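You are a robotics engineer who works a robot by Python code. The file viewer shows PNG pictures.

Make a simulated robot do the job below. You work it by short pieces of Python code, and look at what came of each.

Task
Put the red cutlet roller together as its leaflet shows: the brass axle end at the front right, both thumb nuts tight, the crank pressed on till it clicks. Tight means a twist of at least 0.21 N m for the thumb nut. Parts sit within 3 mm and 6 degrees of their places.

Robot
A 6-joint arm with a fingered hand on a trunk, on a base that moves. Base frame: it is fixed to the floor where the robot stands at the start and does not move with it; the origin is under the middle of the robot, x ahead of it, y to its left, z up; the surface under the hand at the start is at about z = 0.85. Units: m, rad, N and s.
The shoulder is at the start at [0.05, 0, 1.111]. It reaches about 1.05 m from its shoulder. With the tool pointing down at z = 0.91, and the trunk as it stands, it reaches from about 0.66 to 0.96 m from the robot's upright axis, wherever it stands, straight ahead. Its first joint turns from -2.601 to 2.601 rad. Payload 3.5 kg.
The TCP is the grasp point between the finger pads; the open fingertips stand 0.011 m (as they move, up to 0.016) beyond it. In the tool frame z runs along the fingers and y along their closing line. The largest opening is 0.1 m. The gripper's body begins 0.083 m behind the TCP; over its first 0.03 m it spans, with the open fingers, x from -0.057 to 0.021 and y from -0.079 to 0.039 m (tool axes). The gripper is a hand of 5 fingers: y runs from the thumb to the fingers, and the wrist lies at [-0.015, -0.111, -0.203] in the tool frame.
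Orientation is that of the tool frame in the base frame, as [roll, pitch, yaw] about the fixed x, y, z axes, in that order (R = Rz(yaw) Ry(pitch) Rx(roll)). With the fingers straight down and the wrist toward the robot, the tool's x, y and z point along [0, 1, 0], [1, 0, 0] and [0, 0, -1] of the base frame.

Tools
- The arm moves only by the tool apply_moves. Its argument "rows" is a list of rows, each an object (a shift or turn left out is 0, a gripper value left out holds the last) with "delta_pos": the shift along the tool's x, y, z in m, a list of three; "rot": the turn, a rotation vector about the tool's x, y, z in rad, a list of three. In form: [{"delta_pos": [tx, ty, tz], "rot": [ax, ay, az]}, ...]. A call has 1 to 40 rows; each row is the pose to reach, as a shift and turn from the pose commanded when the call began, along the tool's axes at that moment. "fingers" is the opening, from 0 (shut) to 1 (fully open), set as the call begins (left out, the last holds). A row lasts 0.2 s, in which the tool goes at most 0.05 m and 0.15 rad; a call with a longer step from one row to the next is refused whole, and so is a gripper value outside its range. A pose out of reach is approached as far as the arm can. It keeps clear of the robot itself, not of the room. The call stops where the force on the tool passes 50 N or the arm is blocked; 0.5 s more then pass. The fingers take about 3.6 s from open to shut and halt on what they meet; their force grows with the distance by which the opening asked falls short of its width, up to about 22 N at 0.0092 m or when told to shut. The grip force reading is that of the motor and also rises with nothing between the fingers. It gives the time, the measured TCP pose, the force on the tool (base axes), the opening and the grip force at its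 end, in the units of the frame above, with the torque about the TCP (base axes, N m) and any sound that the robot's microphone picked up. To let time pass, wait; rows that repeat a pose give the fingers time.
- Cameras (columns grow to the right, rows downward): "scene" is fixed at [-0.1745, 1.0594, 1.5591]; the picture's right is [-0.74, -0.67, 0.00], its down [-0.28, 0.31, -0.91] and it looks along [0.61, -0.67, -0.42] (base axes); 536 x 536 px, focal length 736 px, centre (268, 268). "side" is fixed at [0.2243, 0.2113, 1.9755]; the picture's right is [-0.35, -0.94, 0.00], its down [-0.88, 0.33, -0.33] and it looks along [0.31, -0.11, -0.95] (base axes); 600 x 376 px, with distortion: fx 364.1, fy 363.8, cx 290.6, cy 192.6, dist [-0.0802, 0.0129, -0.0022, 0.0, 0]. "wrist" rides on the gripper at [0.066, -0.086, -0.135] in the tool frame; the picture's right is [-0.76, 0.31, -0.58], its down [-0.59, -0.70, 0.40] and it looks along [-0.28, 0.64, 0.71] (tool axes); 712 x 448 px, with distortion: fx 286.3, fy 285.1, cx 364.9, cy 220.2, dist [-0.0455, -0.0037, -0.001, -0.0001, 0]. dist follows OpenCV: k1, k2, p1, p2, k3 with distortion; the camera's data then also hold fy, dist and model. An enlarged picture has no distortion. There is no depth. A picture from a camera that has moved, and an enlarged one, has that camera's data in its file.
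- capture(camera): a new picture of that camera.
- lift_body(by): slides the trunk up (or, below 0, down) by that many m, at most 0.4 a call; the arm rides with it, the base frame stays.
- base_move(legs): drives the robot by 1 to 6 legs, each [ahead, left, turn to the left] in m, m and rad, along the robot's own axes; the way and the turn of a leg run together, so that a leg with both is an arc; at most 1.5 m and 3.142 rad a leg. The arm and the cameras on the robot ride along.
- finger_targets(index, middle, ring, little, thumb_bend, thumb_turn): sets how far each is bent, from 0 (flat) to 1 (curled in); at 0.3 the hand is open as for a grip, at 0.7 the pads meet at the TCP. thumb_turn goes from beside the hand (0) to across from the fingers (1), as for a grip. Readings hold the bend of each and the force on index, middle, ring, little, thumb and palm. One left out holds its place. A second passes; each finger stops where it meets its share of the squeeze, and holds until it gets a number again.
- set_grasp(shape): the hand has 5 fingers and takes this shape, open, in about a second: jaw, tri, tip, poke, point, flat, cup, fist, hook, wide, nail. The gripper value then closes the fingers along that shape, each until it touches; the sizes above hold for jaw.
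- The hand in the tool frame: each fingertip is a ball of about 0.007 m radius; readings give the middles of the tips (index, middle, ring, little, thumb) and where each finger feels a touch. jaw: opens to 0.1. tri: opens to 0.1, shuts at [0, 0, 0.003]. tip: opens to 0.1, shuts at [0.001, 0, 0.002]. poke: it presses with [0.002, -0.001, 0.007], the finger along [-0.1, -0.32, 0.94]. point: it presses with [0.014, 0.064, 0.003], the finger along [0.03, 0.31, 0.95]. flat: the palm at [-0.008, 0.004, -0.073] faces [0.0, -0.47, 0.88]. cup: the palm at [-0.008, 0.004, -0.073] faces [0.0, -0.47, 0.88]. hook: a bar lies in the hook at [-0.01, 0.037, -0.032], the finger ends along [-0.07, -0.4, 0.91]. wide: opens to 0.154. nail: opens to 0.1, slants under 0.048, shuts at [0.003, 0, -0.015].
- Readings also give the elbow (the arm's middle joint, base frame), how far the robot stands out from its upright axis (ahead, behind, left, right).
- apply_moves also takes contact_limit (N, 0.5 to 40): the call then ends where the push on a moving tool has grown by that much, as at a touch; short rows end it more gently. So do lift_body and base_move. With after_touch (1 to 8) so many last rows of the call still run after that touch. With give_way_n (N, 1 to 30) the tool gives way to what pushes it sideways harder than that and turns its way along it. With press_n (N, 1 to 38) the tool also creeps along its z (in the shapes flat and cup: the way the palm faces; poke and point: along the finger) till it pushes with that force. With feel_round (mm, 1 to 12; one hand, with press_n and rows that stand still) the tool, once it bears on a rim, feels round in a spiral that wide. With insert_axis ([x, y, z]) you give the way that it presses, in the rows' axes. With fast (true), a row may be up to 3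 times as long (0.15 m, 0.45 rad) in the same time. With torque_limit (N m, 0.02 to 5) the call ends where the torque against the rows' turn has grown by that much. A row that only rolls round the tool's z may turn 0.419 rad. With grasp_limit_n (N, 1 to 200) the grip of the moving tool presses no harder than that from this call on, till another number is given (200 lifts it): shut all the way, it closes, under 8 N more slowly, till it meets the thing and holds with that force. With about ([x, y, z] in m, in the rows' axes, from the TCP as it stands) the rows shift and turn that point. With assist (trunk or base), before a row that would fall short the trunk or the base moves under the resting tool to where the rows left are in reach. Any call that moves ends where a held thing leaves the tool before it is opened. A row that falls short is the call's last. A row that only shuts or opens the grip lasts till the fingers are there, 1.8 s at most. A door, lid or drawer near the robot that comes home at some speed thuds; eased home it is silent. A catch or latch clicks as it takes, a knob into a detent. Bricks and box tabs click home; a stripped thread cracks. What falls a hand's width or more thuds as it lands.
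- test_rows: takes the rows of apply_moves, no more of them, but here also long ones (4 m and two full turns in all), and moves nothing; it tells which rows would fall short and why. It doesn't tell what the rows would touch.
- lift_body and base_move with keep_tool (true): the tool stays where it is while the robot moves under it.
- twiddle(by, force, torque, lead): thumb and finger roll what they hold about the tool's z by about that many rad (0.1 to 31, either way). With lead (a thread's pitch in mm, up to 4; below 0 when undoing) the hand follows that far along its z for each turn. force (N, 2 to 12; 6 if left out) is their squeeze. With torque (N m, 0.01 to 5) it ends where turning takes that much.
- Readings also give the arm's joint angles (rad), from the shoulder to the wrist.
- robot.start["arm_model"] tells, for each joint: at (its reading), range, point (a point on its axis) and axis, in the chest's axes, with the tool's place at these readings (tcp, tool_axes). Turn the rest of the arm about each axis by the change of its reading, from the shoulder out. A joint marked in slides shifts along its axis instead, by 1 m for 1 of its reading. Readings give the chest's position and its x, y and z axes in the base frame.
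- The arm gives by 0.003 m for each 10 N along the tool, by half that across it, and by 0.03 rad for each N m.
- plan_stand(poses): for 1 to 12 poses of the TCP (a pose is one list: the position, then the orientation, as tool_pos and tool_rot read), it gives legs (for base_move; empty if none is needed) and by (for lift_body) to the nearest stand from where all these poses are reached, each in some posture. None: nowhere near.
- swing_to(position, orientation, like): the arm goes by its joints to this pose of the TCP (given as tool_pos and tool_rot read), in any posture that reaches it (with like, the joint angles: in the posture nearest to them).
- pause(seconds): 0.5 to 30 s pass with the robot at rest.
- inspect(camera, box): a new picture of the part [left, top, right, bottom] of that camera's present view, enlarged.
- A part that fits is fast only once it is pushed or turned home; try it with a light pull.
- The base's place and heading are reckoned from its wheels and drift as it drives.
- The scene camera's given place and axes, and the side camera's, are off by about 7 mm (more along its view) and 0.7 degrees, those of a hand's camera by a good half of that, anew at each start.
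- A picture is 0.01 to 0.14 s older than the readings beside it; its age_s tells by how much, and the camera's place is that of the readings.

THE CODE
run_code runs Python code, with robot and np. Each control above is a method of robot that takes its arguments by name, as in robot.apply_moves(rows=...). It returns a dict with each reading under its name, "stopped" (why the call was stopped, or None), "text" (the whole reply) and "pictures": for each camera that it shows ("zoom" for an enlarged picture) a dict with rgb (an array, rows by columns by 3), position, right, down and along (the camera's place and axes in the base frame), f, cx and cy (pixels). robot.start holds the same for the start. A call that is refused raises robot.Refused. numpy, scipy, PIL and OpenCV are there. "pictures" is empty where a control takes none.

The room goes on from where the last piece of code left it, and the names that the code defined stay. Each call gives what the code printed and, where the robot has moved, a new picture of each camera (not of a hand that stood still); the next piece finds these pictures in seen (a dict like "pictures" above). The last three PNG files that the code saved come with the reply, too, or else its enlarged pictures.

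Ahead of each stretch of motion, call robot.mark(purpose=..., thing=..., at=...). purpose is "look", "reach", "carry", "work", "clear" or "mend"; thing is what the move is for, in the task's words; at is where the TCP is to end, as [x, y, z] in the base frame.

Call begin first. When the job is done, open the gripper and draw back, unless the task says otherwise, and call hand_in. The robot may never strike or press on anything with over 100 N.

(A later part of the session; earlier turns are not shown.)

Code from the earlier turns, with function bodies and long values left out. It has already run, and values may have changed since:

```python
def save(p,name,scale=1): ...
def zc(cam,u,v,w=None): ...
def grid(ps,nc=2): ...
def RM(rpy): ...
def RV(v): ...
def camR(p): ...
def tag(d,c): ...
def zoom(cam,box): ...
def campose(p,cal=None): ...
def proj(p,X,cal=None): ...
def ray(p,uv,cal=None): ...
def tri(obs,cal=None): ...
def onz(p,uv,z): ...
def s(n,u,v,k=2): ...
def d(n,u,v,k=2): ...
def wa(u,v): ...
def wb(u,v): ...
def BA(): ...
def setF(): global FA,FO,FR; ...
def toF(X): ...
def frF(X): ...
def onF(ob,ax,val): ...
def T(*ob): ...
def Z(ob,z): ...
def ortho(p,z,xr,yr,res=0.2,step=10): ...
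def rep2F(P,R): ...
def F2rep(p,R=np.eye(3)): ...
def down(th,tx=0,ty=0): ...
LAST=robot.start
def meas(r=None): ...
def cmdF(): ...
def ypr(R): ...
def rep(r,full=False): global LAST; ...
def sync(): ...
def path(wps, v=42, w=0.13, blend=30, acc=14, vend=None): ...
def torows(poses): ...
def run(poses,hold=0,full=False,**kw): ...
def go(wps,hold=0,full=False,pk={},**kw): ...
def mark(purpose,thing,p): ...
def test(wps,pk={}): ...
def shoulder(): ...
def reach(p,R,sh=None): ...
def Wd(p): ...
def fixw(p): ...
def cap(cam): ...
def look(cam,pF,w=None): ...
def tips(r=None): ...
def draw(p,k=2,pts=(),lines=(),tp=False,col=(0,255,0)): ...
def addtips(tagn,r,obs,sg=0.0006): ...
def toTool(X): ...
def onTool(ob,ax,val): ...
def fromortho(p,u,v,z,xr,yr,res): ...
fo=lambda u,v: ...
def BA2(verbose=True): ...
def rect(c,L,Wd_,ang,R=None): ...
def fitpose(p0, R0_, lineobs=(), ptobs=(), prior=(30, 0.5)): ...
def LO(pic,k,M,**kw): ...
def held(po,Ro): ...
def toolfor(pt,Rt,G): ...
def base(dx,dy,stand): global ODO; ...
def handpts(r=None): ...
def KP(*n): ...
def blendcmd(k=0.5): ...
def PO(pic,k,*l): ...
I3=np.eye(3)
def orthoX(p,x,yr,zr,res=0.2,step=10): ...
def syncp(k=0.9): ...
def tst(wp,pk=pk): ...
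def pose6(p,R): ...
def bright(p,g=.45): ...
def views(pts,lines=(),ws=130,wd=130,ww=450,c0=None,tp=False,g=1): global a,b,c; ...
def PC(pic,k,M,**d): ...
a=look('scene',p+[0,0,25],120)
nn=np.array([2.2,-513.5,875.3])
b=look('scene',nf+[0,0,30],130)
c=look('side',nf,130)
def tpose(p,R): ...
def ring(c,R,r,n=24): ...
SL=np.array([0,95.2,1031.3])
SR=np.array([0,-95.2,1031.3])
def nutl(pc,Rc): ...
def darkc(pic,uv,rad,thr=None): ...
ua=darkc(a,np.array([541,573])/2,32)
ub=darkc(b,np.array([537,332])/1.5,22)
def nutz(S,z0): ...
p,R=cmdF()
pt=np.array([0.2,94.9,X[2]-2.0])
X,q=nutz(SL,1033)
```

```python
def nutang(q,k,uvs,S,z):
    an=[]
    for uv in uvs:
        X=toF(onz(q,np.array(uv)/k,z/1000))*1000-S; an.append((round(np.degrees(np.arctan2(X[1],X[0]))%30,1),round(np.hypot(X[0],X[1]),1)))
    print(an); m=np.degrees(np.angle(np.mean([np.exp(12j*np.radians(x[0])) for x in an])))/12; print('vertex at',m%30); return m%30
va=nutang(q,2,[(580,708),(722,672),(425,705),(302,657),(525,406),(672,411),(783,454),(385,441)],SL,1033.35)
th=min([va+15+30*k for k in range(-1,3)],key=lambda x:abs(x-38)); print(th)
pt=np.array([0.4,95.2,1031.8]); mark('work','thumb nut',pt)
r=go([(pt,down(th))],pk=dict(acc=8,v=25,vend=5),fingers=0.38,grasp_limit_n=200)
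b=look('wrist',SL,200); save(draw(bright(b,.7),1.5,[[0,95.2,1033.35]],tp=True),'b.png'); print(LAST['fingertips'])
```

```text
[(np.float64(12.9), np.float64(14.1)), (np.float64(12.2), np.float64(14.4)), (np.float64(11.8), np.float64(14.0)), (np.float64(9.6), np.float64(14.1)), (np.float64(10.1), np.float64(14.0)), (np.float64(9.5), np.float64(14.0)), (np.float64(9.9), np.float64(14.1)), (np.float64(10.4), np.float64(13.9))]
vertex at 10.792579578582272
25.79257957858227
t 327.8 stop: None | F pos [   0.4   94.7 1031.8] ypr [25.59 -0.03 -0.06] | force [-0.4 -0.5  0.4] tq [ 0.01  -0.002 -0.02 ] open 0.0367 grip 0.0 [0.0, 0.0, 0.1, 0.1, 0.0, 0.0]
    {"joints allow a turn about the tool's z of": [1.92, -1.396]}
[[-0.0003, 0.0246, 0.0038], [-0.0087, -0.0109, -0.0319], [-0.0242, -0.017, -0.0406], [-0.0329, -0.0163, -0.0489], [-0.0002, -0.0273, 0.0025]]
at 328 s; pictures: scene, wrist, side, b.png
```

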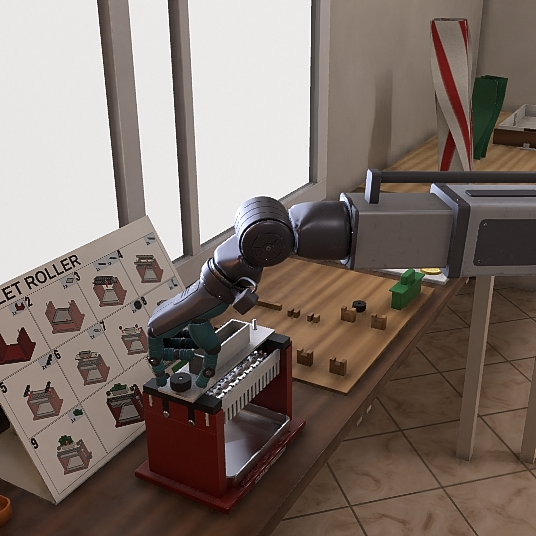

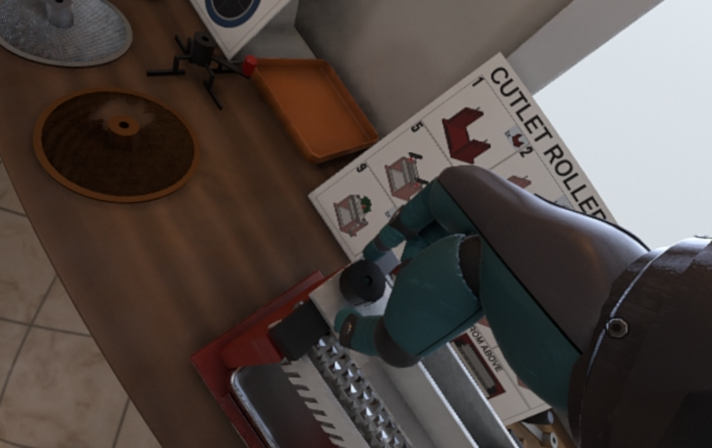

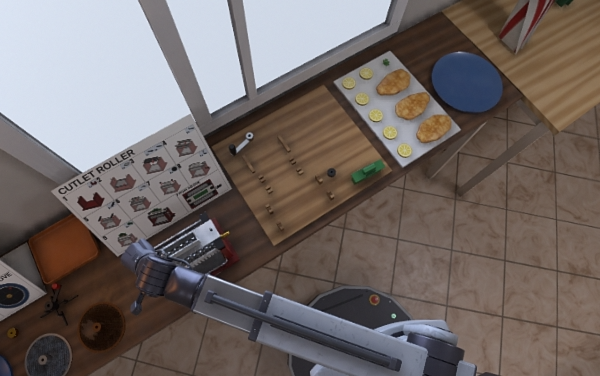

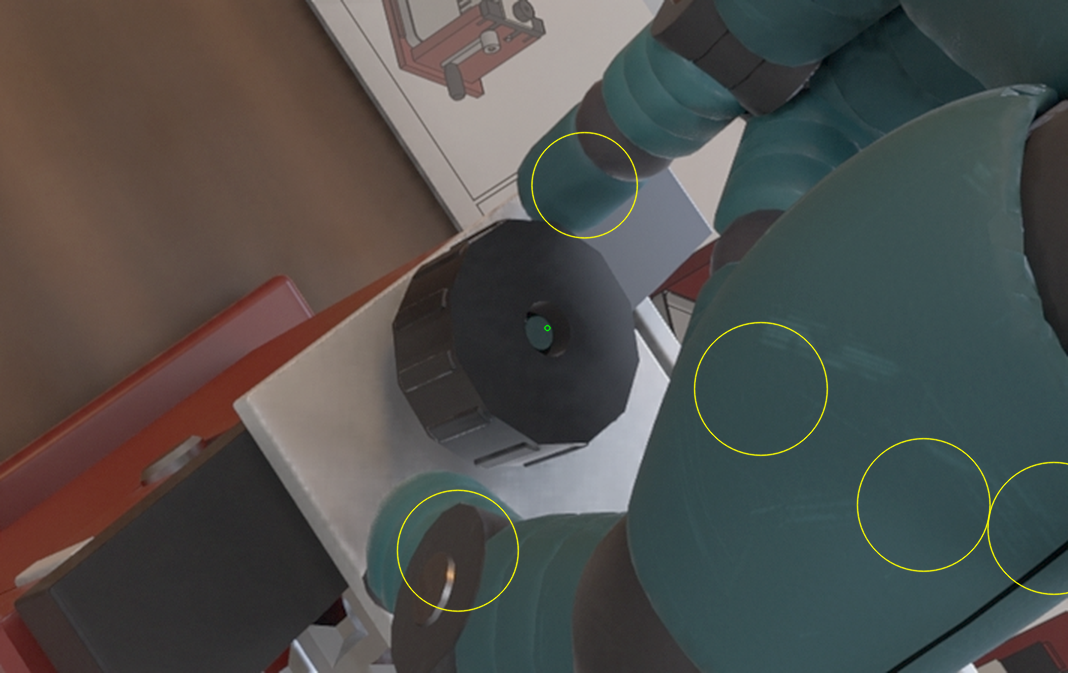

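```python
p,R=cmdF()
r=run([(p,R)],hold=2,fingers=0,grasp_limit_n=200); print(LAST['fingertips'])
```

```text
t 329.7 stop: None | F pos [   0.8   94.9 1031.8] ypr [25.59 -0.03 -0.11] | force [ 2.   1.7 -0.9] tq [ 0.01  -0.002  0.   ] open 0.0226 grip 16.3 [12.5, 0.0, 0.0, 0.0, 10.8, 0.0]
    {'mean force': [0.17, 1.19, 0.17], 'touch': [[-0.0004, 0.0139, 0.0044], None, None, None, [-0.0011, -0.0146, 0.0019]], "joints allow a turn about the tool's z of": [1.92, -1.396]}
[[0.001, 0.018, 0.0041], [-0.0091, -0.0157, -0.043], [-0.0234, -0.0195, -0.0498], [-0.0322, -0.0176, -0.0598], [0.0007, -0.0182, 0.0019]]
at 330 s; pictures: scene, wrist, side
```

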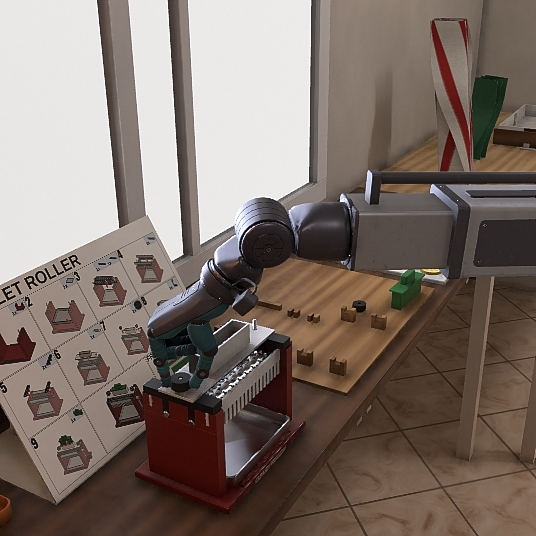

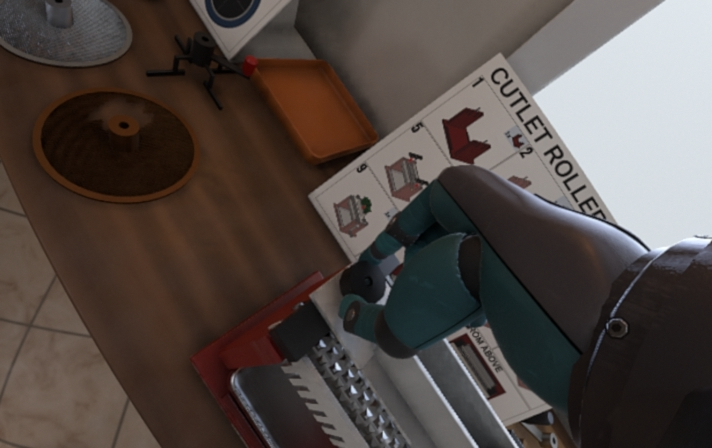

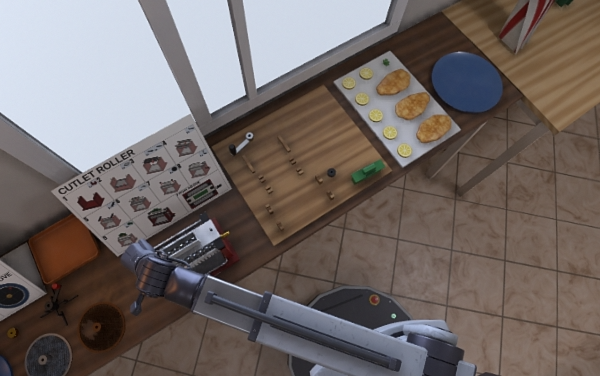

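```python
def turn(ang,step=0.035,ctr=None,**kw):
    p,R=cmdF(); n=max(1,int(np.ceil(abs(ang)/step))); ctr=p if ctr is None else np.array([ctr[0],ctr[1],p[2]])
    return run([(ctr+RV([0,0,-ang*(i+1)/n])@(p-ctr),RV([0,0,-ang*(i+1)/n])@R) for i in range(n)],**kw)
r=turn(0.35,torque_limit=0.29); print(LAST['fingertips'])
X,q=nutz(SL,1033); save(draw(bright(q,.7),2,[X]),'a.png')
```

```text
t 333.4 stop: stopped in row 10: the torque grew by the amount asked; the commanded pose is now the measured one | F pos [   0.5   97.6 1029.6] ypr [ 8.86 -0.21  0.23] | force [-0.9  5.1  0.1] tq [0.002 0.01  0.25 ] open 0.0222 grip 22.1 [21.6, 0.0, 0.0, 0.1, 16.0, 0.0]
    {'touch': [[0.0013, 0.0134, 0.0031], None, None, None, [0.0026, -0.011, 0.0021]], "joints allow a turn about the tool's z of": [1.571, -1.745], 'stopped in row 10': 'the torque grew by the amount asked; the commanded pose is now the measured one'}
[[0.0033, 0.0156, 0.003], [-0.0069, -0.0152, -0.0489], [-0.0229, -0.0189, -0.0548], [-0.0317, -0.0172, -0.0626], [0.0048, -0.0157, 0.0011]]
nut top [  -0.19   95.2  1033.61]
at 333 s; pictures: scene, wrist, side, a.png
```

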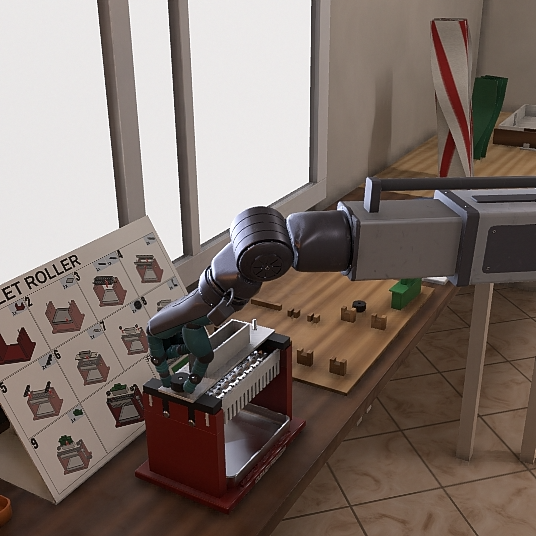

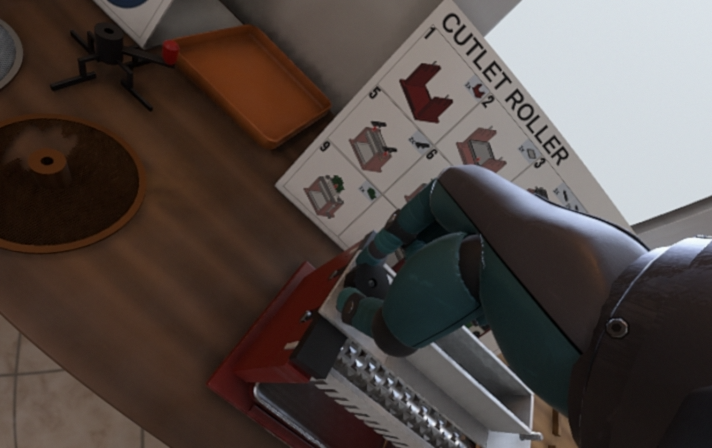

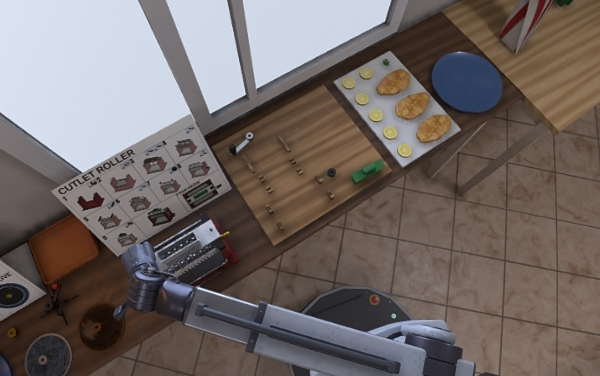

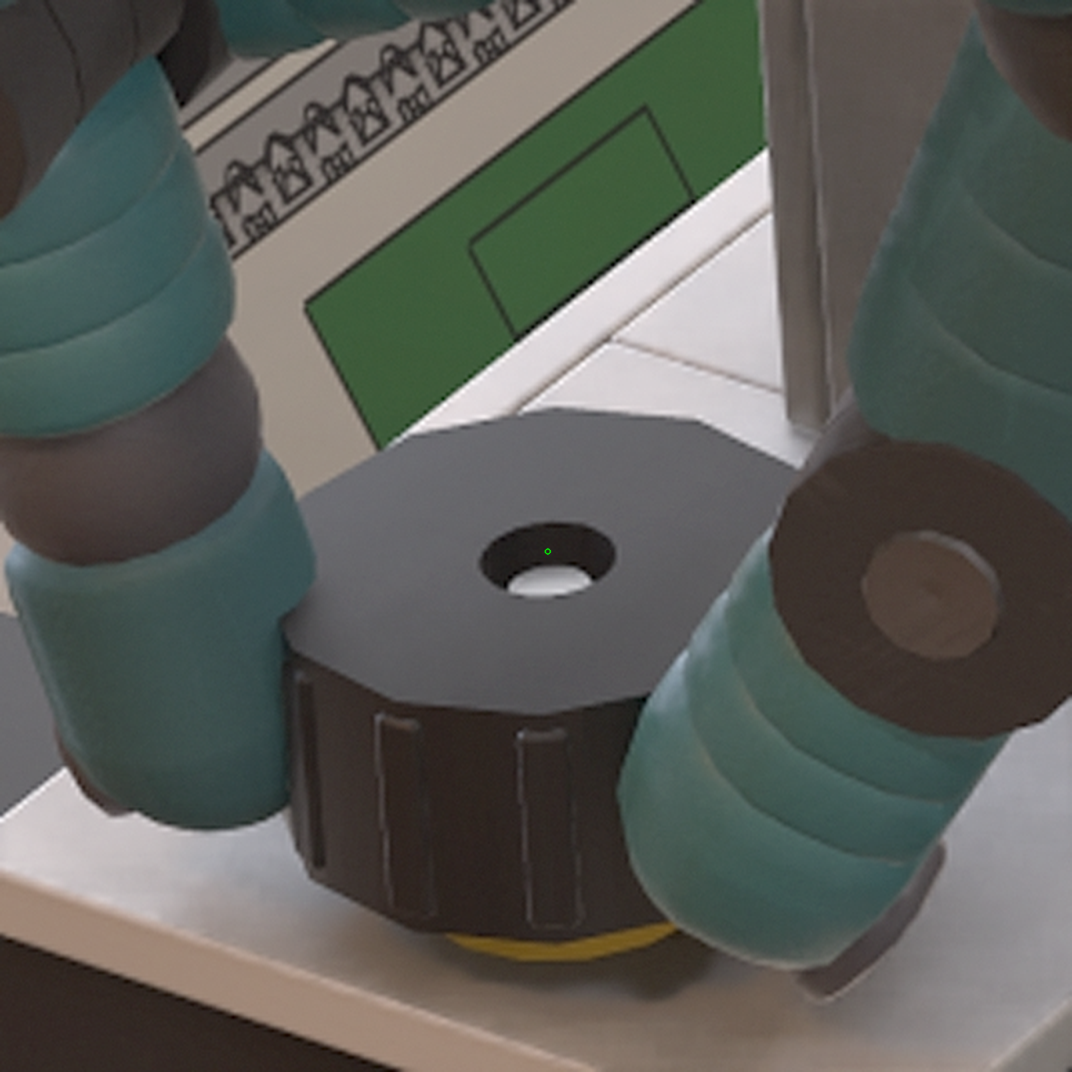

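```python
p,R=cmdF(); mark('clear','thumb nut',p+[0,0,55])
r=run([(p+[0,-1,1],R)],hold=2,fingers=0.45)
X,q=nutz(SL,1033); save(draw(bright(q,.7),2,[X]),'c.png'); qL=q
print(LAST['fingertips'])
```

```text
t 334.6 stop: None | F pos [   0.8   95.4 1030.8] ypr [ 8.34 -0.21  0.06] | force [-0.6 -0.7 -1. ] tq [-0.02   0.004 -0.01 ] open 0.0515 grip 0.1 [0.0, 0.0, 0.0, 0.0, 0.0, 0.0]
    {'mean force': [-0.43, 2.03, -0.74], "joints allow a turn about the tool's z of": [1.571, -1.745]}
nut top [  -0.18   95.2  1033.7 ]
[[-0.0003, 0.0348, 0.0043], [-0.0077, -0.0137, -0.0385], [-0.0235, -0.0175, -0.0476], [-0.0321, -0.0163, -0.0558], [0.001, -0.0306, 0.003]]
at 335 s; pictures: scene, wrist, side, c.png
```

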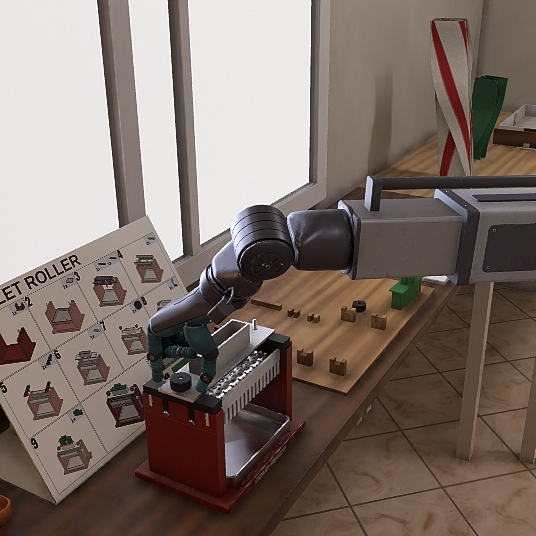

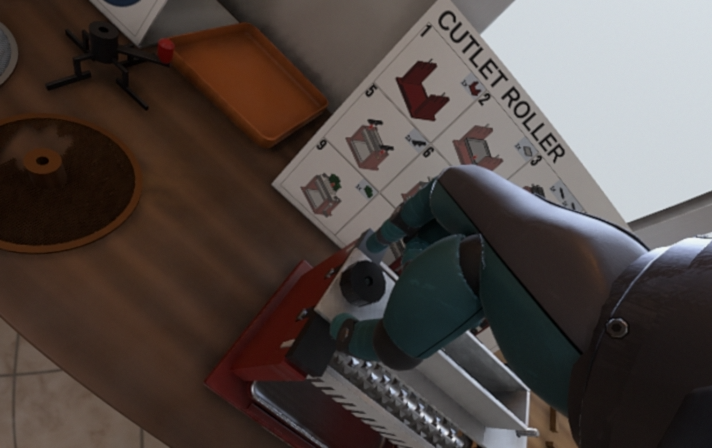

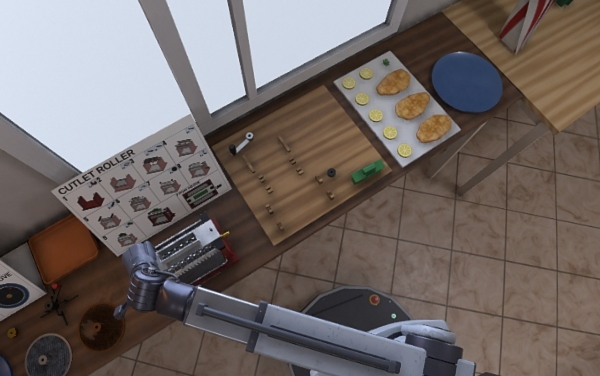

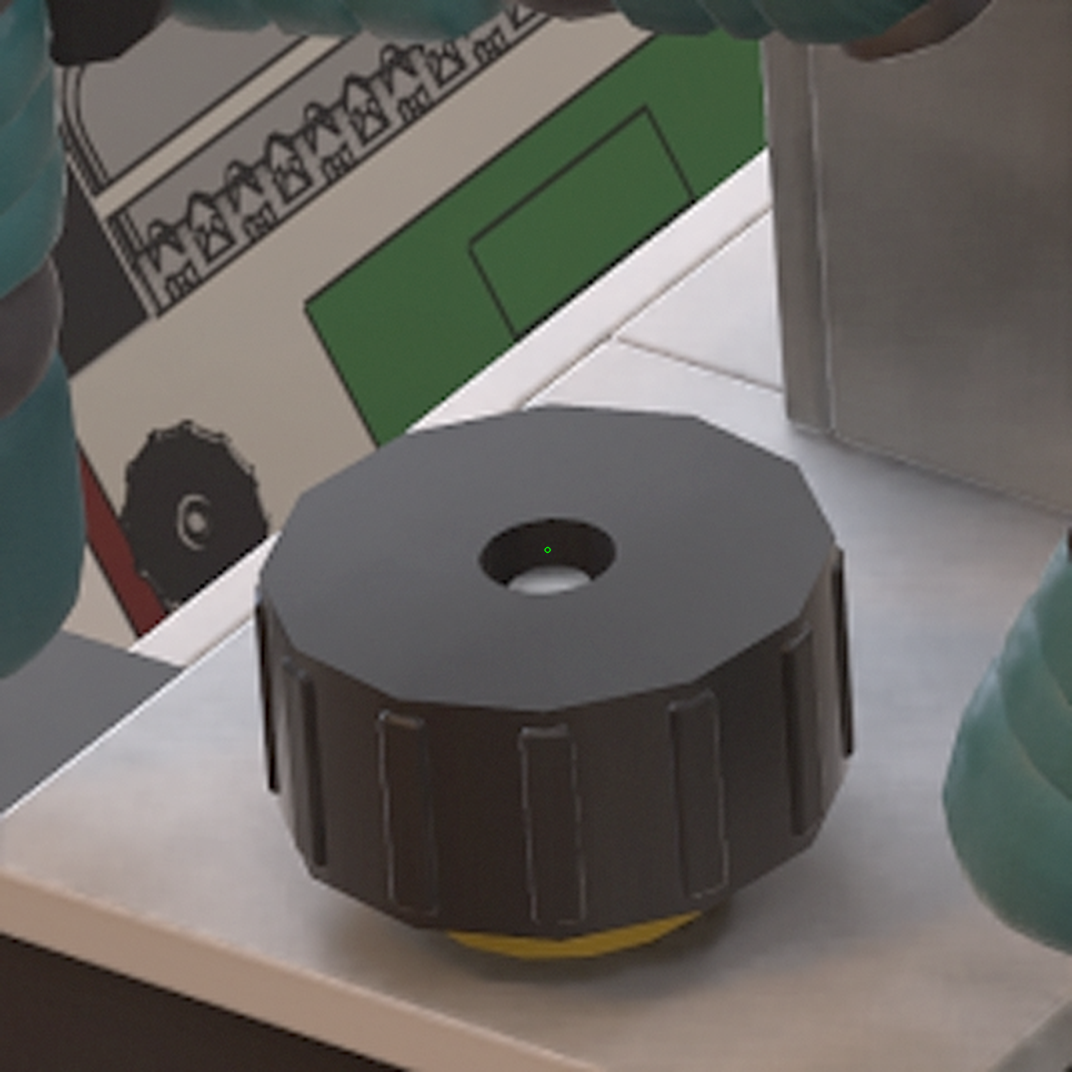

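```python
Rg=down(15); pg=nn+[0.5,-0.5,-1.5]
mark('reach','thumb nut',pg)
p,R=cmdF()
wp=[(p+[0,0,70],R),(np.array([75,-170,1085]),down(12)),(np.array([70,-400,1030]),down(15)),(pg+[0,0,118],Rg)]
if tst(wp):
    r=go(wp,pk=dict(blend=40,acc=8,v=38,vend=8),fingers=0.46)
    r=rep(robot.lift_body(by=-0.09)); sync(); print(shoulder(),LAST['fingertips'])
    views([nn],[],ws=80,wd=80,ww=350,c0=nn+[0,0,15],tp=True,g=.8)
```

```text
every row is in reach [(594, 68), (538, 62), (531, 61), (507, 63)]
t 340.3 stop: None | F pos [  -1.9 -514.3  991.6] ypr [14.19  0.32  0.06] | force [-0.4  0.1 -0.5] tq [ 0.006 -0.022  0.01 ] open 0.0531 grip 0.1 [0.1, 0.1, 0.1, 0.0, 0.1, 0.1]
    {"joints allow a turn about the tool's z of": [0.175, -1.571]}
   NOTE: off the aim by [-4.6 -0.3 -0.2]
time_s: 340.3
tool_pos: [0.6013, -0.074, 0.9916]
tool_rot: [-3.136, -0.001, 2.033]
force: [-0.4, 0.0, -0.5]
wrist_torque: [0.01, -0.02, 0.01]
opening: 0.0531
grasp_force: 0.1
shape: tip
bend: [0.5, 0.91, 0.94, 0.96, 0.52, 1.0]
finger forces: [0.1, 0.1, 0.1, 0.0, 0.1, 0.1]
fingertips: [[-0.0003, 0.0298, 0.0039], [-0.0073, -0.0105, -0.0317], [-0.0236, -0.0173, -0.041], [-0.033, -0.0159, -0.0493], [-
t 342.1 stop: None | F pos [  -0.1 -514.4  903.1] ypr [14.19  0.32  0.06] | force [-0.6 -0.2  0.7] tq [0.026 0.025 0.03 ] open 0.0531 grip 0.1 [0.0, 0.1, 0.0, 0.1, 0.1, 0.1]
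[-549.2361 -322.0784 1115.0355] [[-0.0003, 0.0298, 0.0039], [-0.0073, -0.0105, -0.0317], [-0.0236, -0.0173, -0.041], [-0.033, -0.0159, -0.0493], [-0.0002, -0.0307, 0.0027]]
at 343 s; pictures: scene, wrist, side, a.png, b.png, c.png
```

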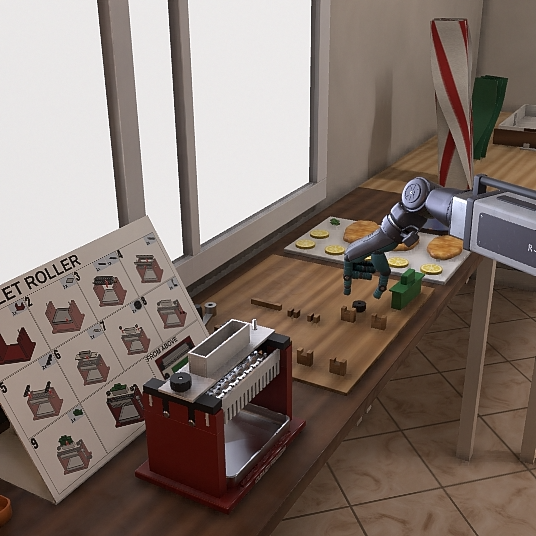

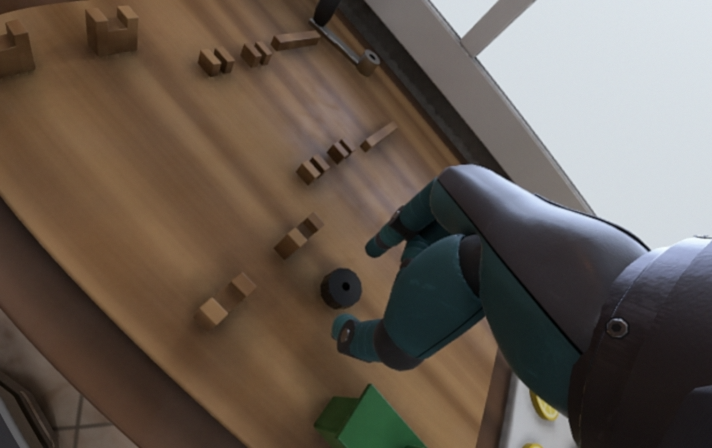

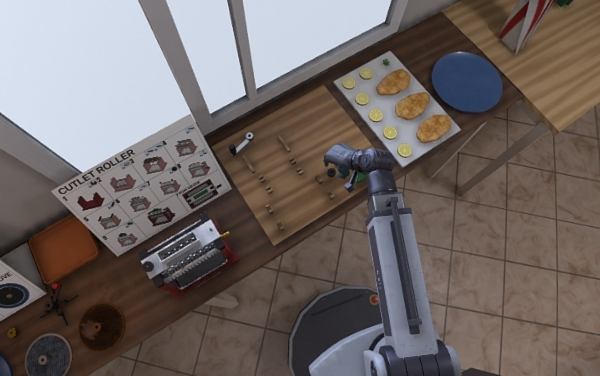

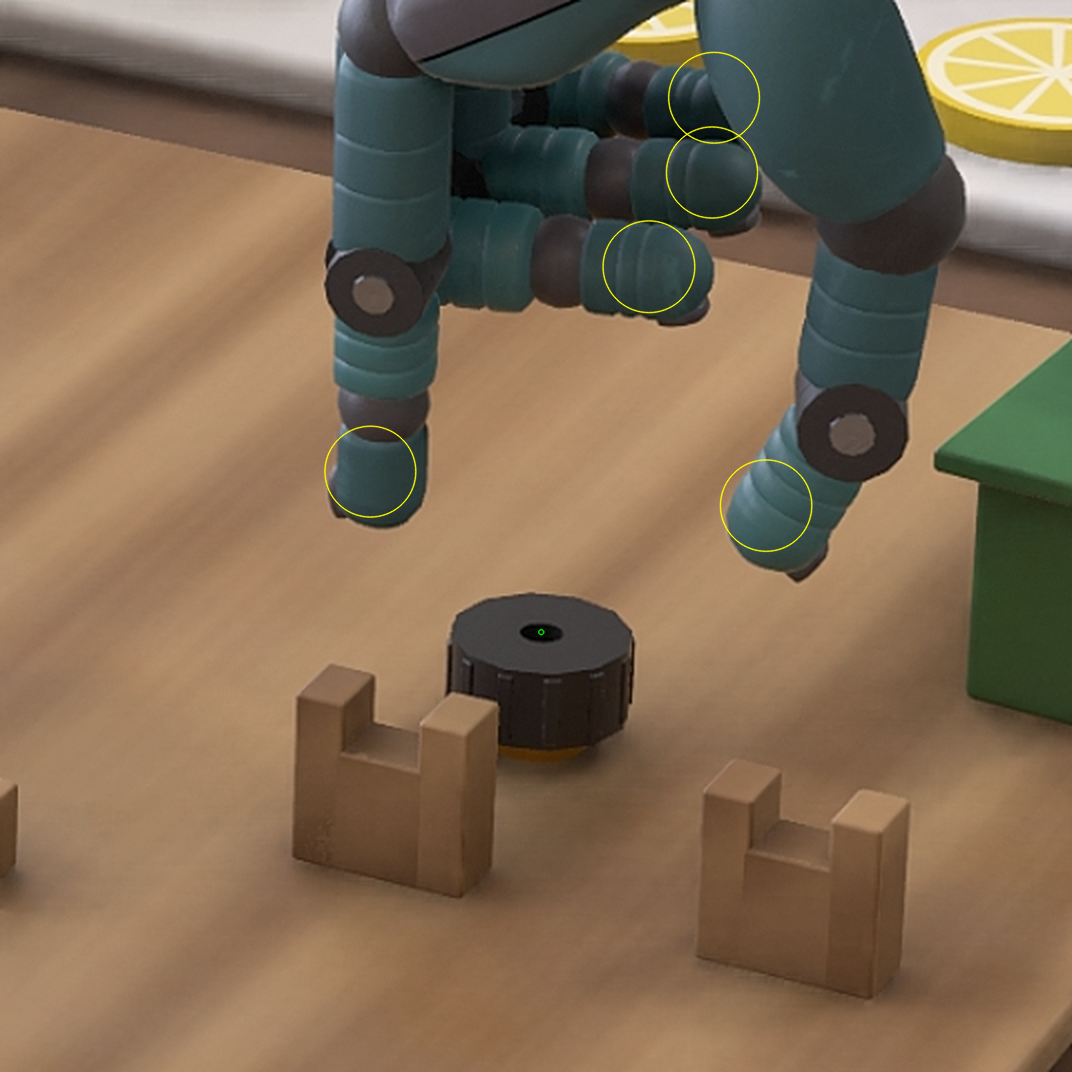

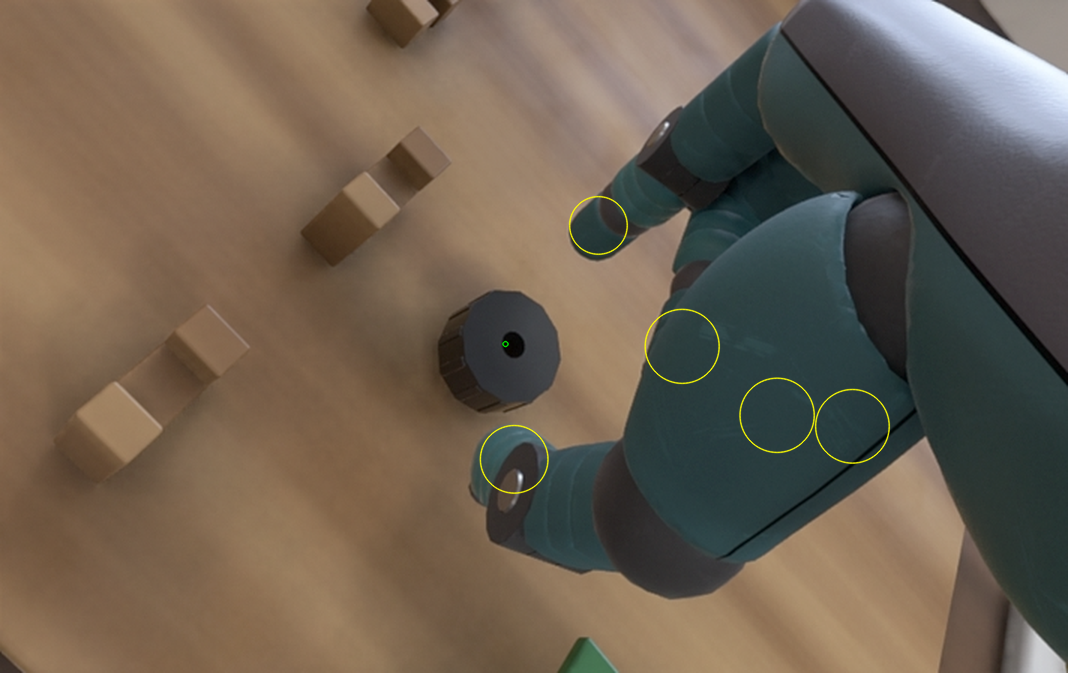

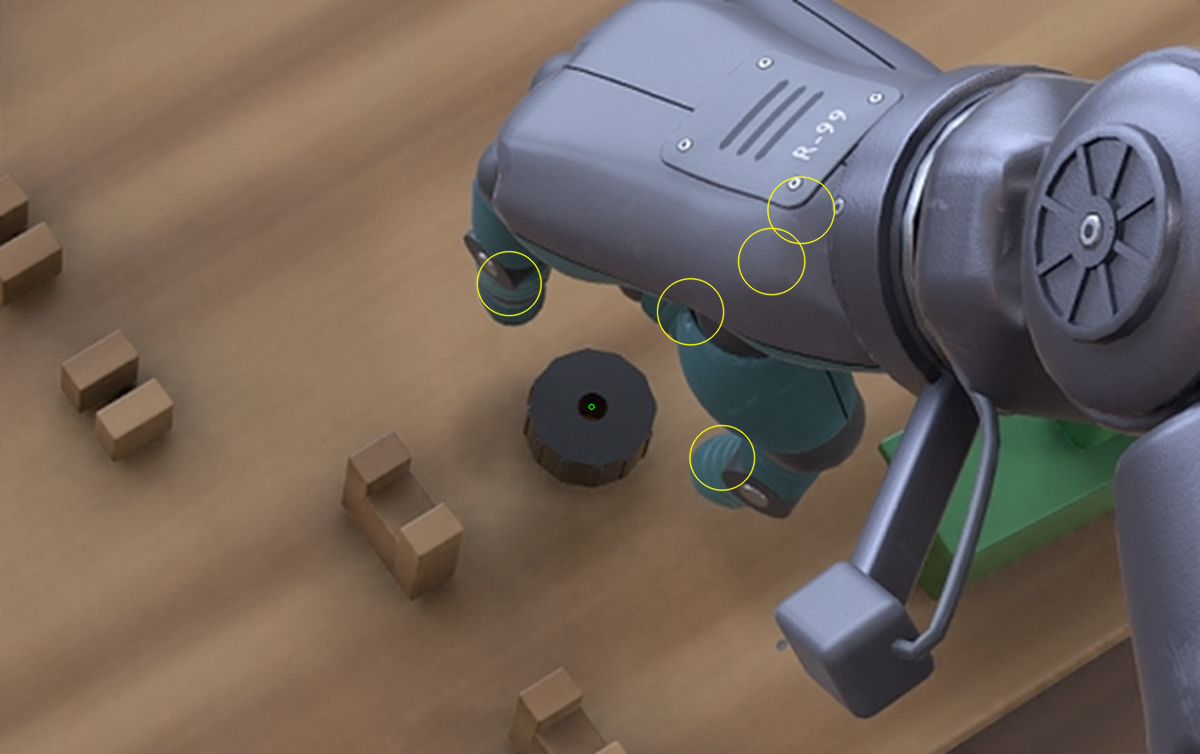

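```python
ub=darkc(b,np.array([513,345])/1.5,16)
for z in (875.3,876.3): print(np.round(toF(onz(b,ub,z/1000))*1000,1))
pg=np.array([3.2,-514.9,874.0])
r=run([(pg+[0,0,z],Rg) for z in (25,20,15,10,5.5,2,0)],contact_limit=4)
if not r['stopped']:
    r=run([(pg,Rg)],hold=1,fingers=0,grasp_limit_n=9); print(LAST['fingertips'])
views([nn],[ring(nn,I3,14)],ws=60,wd=50,ww=250,c0=nn+[0,0,5],tp=False,g=.7)
```

```text
[   3.5 -515.2  875.3]
[   2.9 -514.9  876.3]
t 346.9 stop: None | F pos [   1.4 -513.3  873.9] ypr [15.28 -0.21  0.23] | force [ 0.1 -0.6 -1.8] tq [-0.025  0.026  0.05 ] open 0.0531 grip 0.1 [0.0, 0.0, 0.0, 0.0, 0.1, 0.0]
    {"joints allow a turn about the tool's z of": [0.349, -1.745]}
t 351.8 stop: None | F pos [   1.5 -513.3  874.2] ypr [15.28 -0.21  0.11] | force [0.6 0.9 0.5] tq [-0.008  0.012  0.   ] open 0.0242 grip 8.7 [7.4, 0.0, 0.0, 0.0, 7.3, 0.0]
    {'mean force': [-0.07, 0.05, -0.08], 'touch': [[0.0004, 0.0254, 0.0022], None, None, None, [0.0016, -0.0012, 0.0031]], "joints allow a turn about the tool's z of": [0.349, -1.745]}
[[-0.0003, 0.0298, 0.0039], [-0.0087, -0.0127, -0.0361], [-0.0234, -0.0185, -0.048], [-0.0309, -0.0176, -0.0571], [0.001, -0.0057, 0.0028]]
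at 352 s; pictures: scene, wrist, side, a.png, b.png, c.png
```

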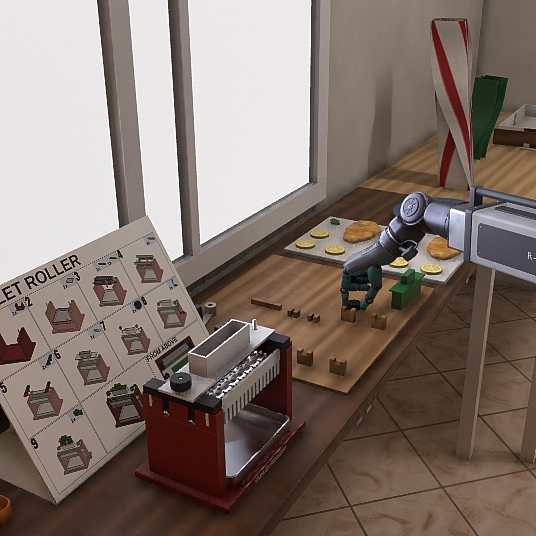

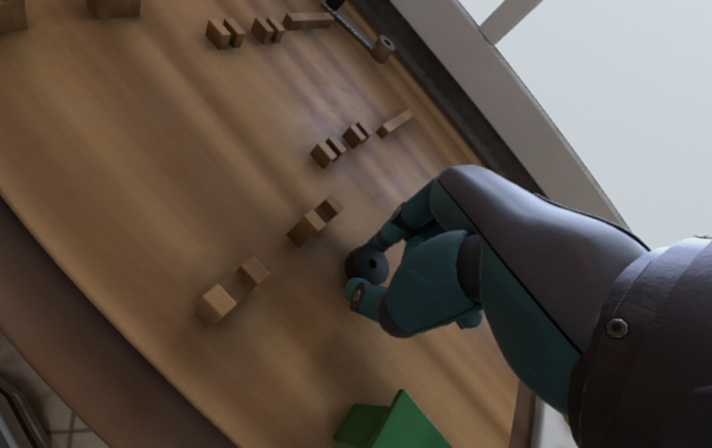

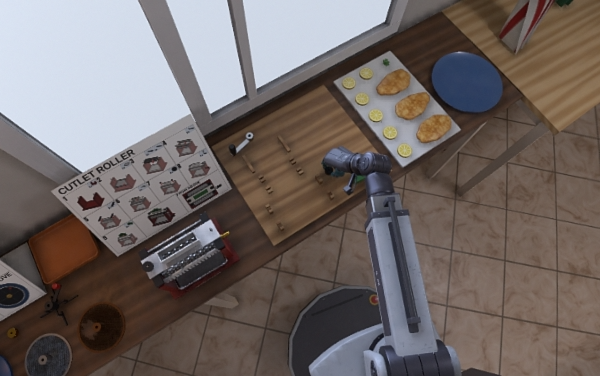

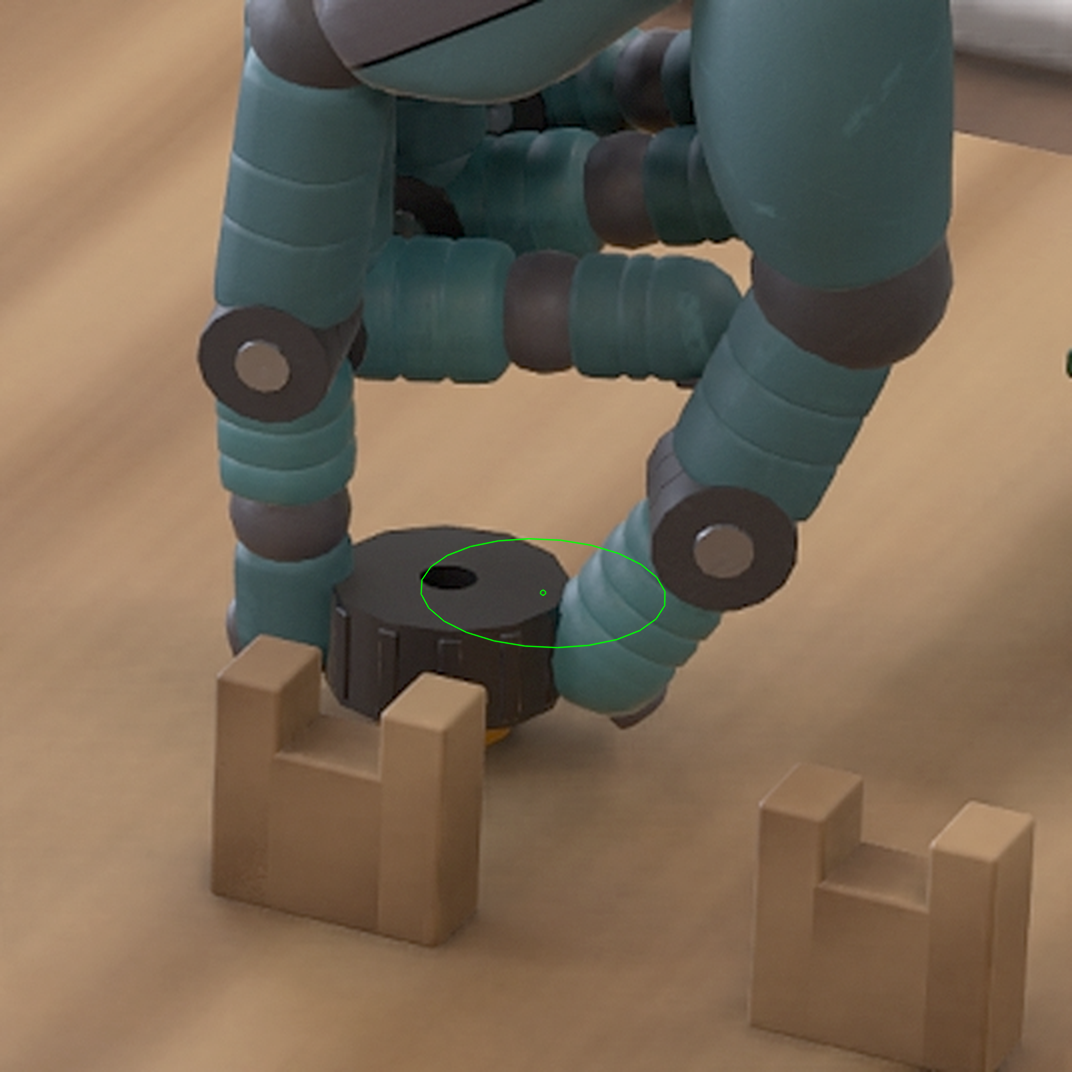

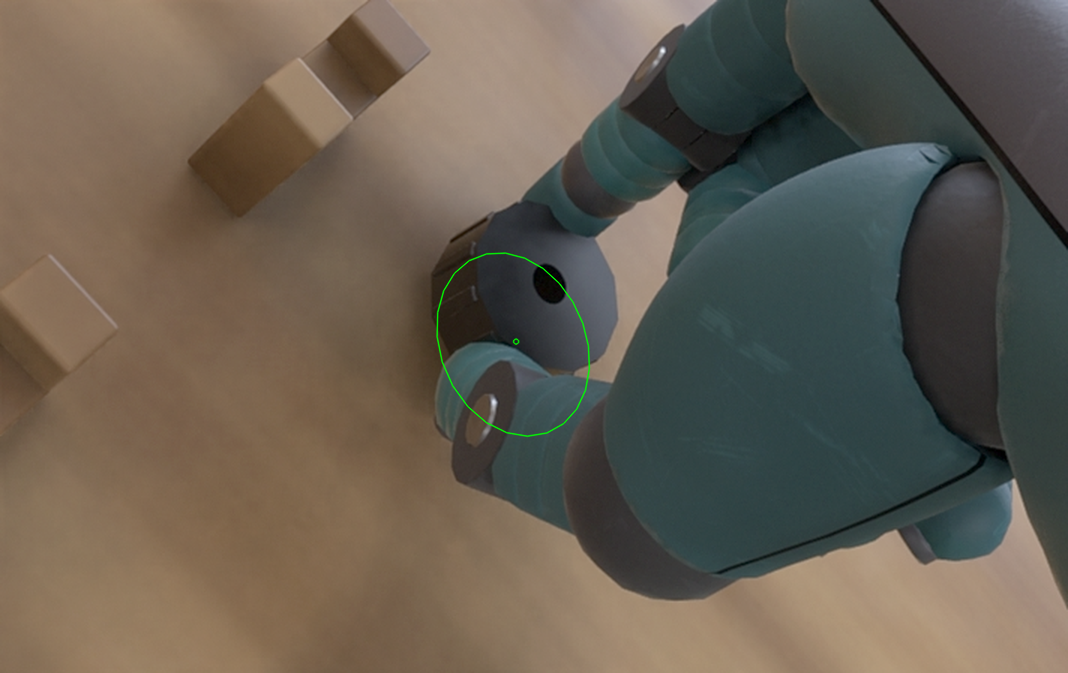

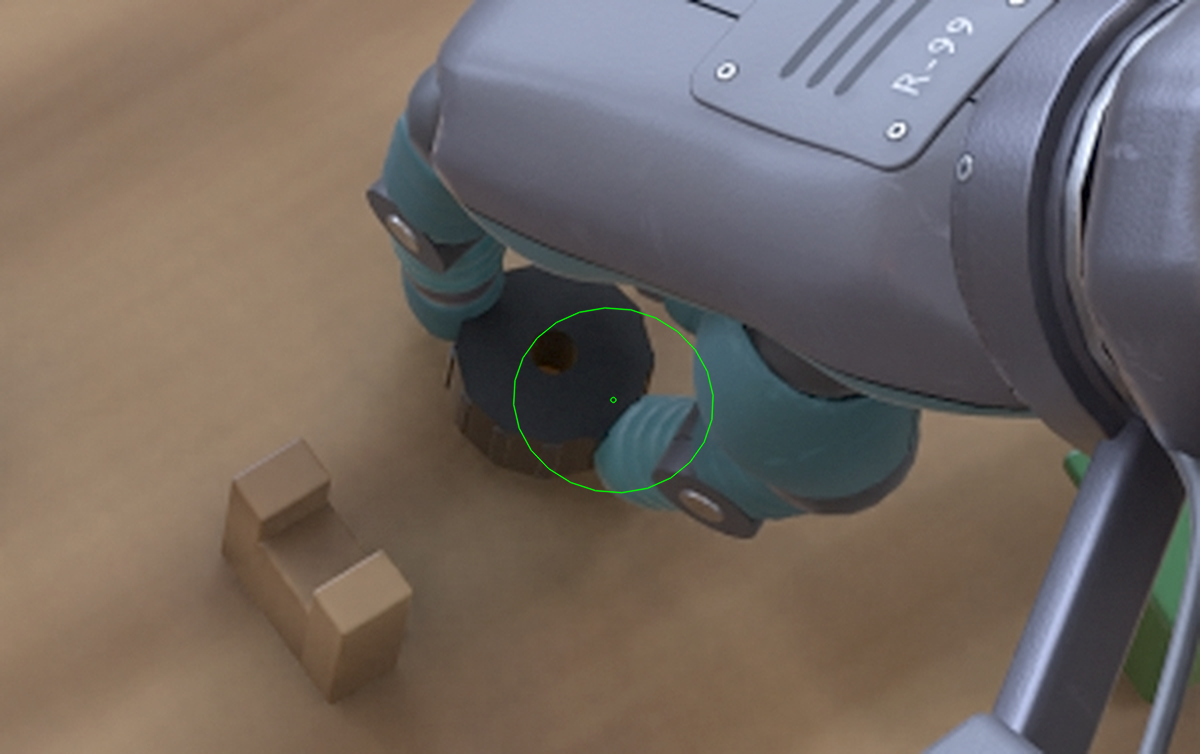

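```python
X,e=T((a,np.array([448,577])/2),(c,np.array([553,352])/2)); print(X,e)
sync(); G=held(X+[0.5,-1,0.3],RV([0,0,np.radians(15)])); print(G[0])
Rn=RV([0,0,np.radians(15)])
mark('carry','thumb nut',toolfor(SR+[0,0,6],Rn,G)[0])
p,R=cmdF()
wp=[(p+[6,0,70],R),(np.array([60,-400,1020]),down(15)),(np.array([50,-210,1090]),down(15)),toolfor(SR+[0,0,55],Rn,G),toolfor(SR+[0,0,24],Rn,G)]
print(reach(*toolfor(SR+[0,0,4],Rn,G)))
if tst(wp): r=go(wp,pk=dict(blend=40,acc=7,v=36,vend=5))
syncp(); blendcmd(.4)
p,R=cmdF(); pc=p+R@G[0]; Rc=R@G[1]; print(pc,LAST['fingertips'])
views([pc,SR],nutl(pc,Rc),ws=60,wd=50,ww=250,c0=pc+[0,0,-8],tp=False,g=.7)
```

```text
[  12.6 -510.2  876.3] 0.1
[-1.0319 11.7752 -2.3598]
(485, 68)
every row is in reach [(512, 67), (531, 69), (531, 73), (500, 73), (490, 70)]
t 356.7 stop: None | F pos [ -11.9  -97.9 1052.2] ypr [15.22 -0.26 -0.  ] | force [-0.   0.3 -0.6] tq [ 0.031  0.003 -0.02 ] open 0.0232 grip 8.9 [6.8, 0.1, 0.1, 0.0, 6.8, 0.0]
    {'touch': [[0.0, 0.0247, 0.0019], None, None, None, [0.0008, -0.0016, 0.0026]], "joints allow a turn about the tool's z of": [1.571, -1.047]}
[  -0.2494  -95.7948 1054.6475] [[-0.0003, 0.0298, 0.0039], [-0.0084, -0.0146, -0.0484], [-0.0227, -0.0192, -0.0549], [-0.0312, -0.0174, -0.0628], [0.001, -0.0057, 0.0028]]
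at 357 s; pictures: scene, wrist, side, a.png, b.png, c.png
```

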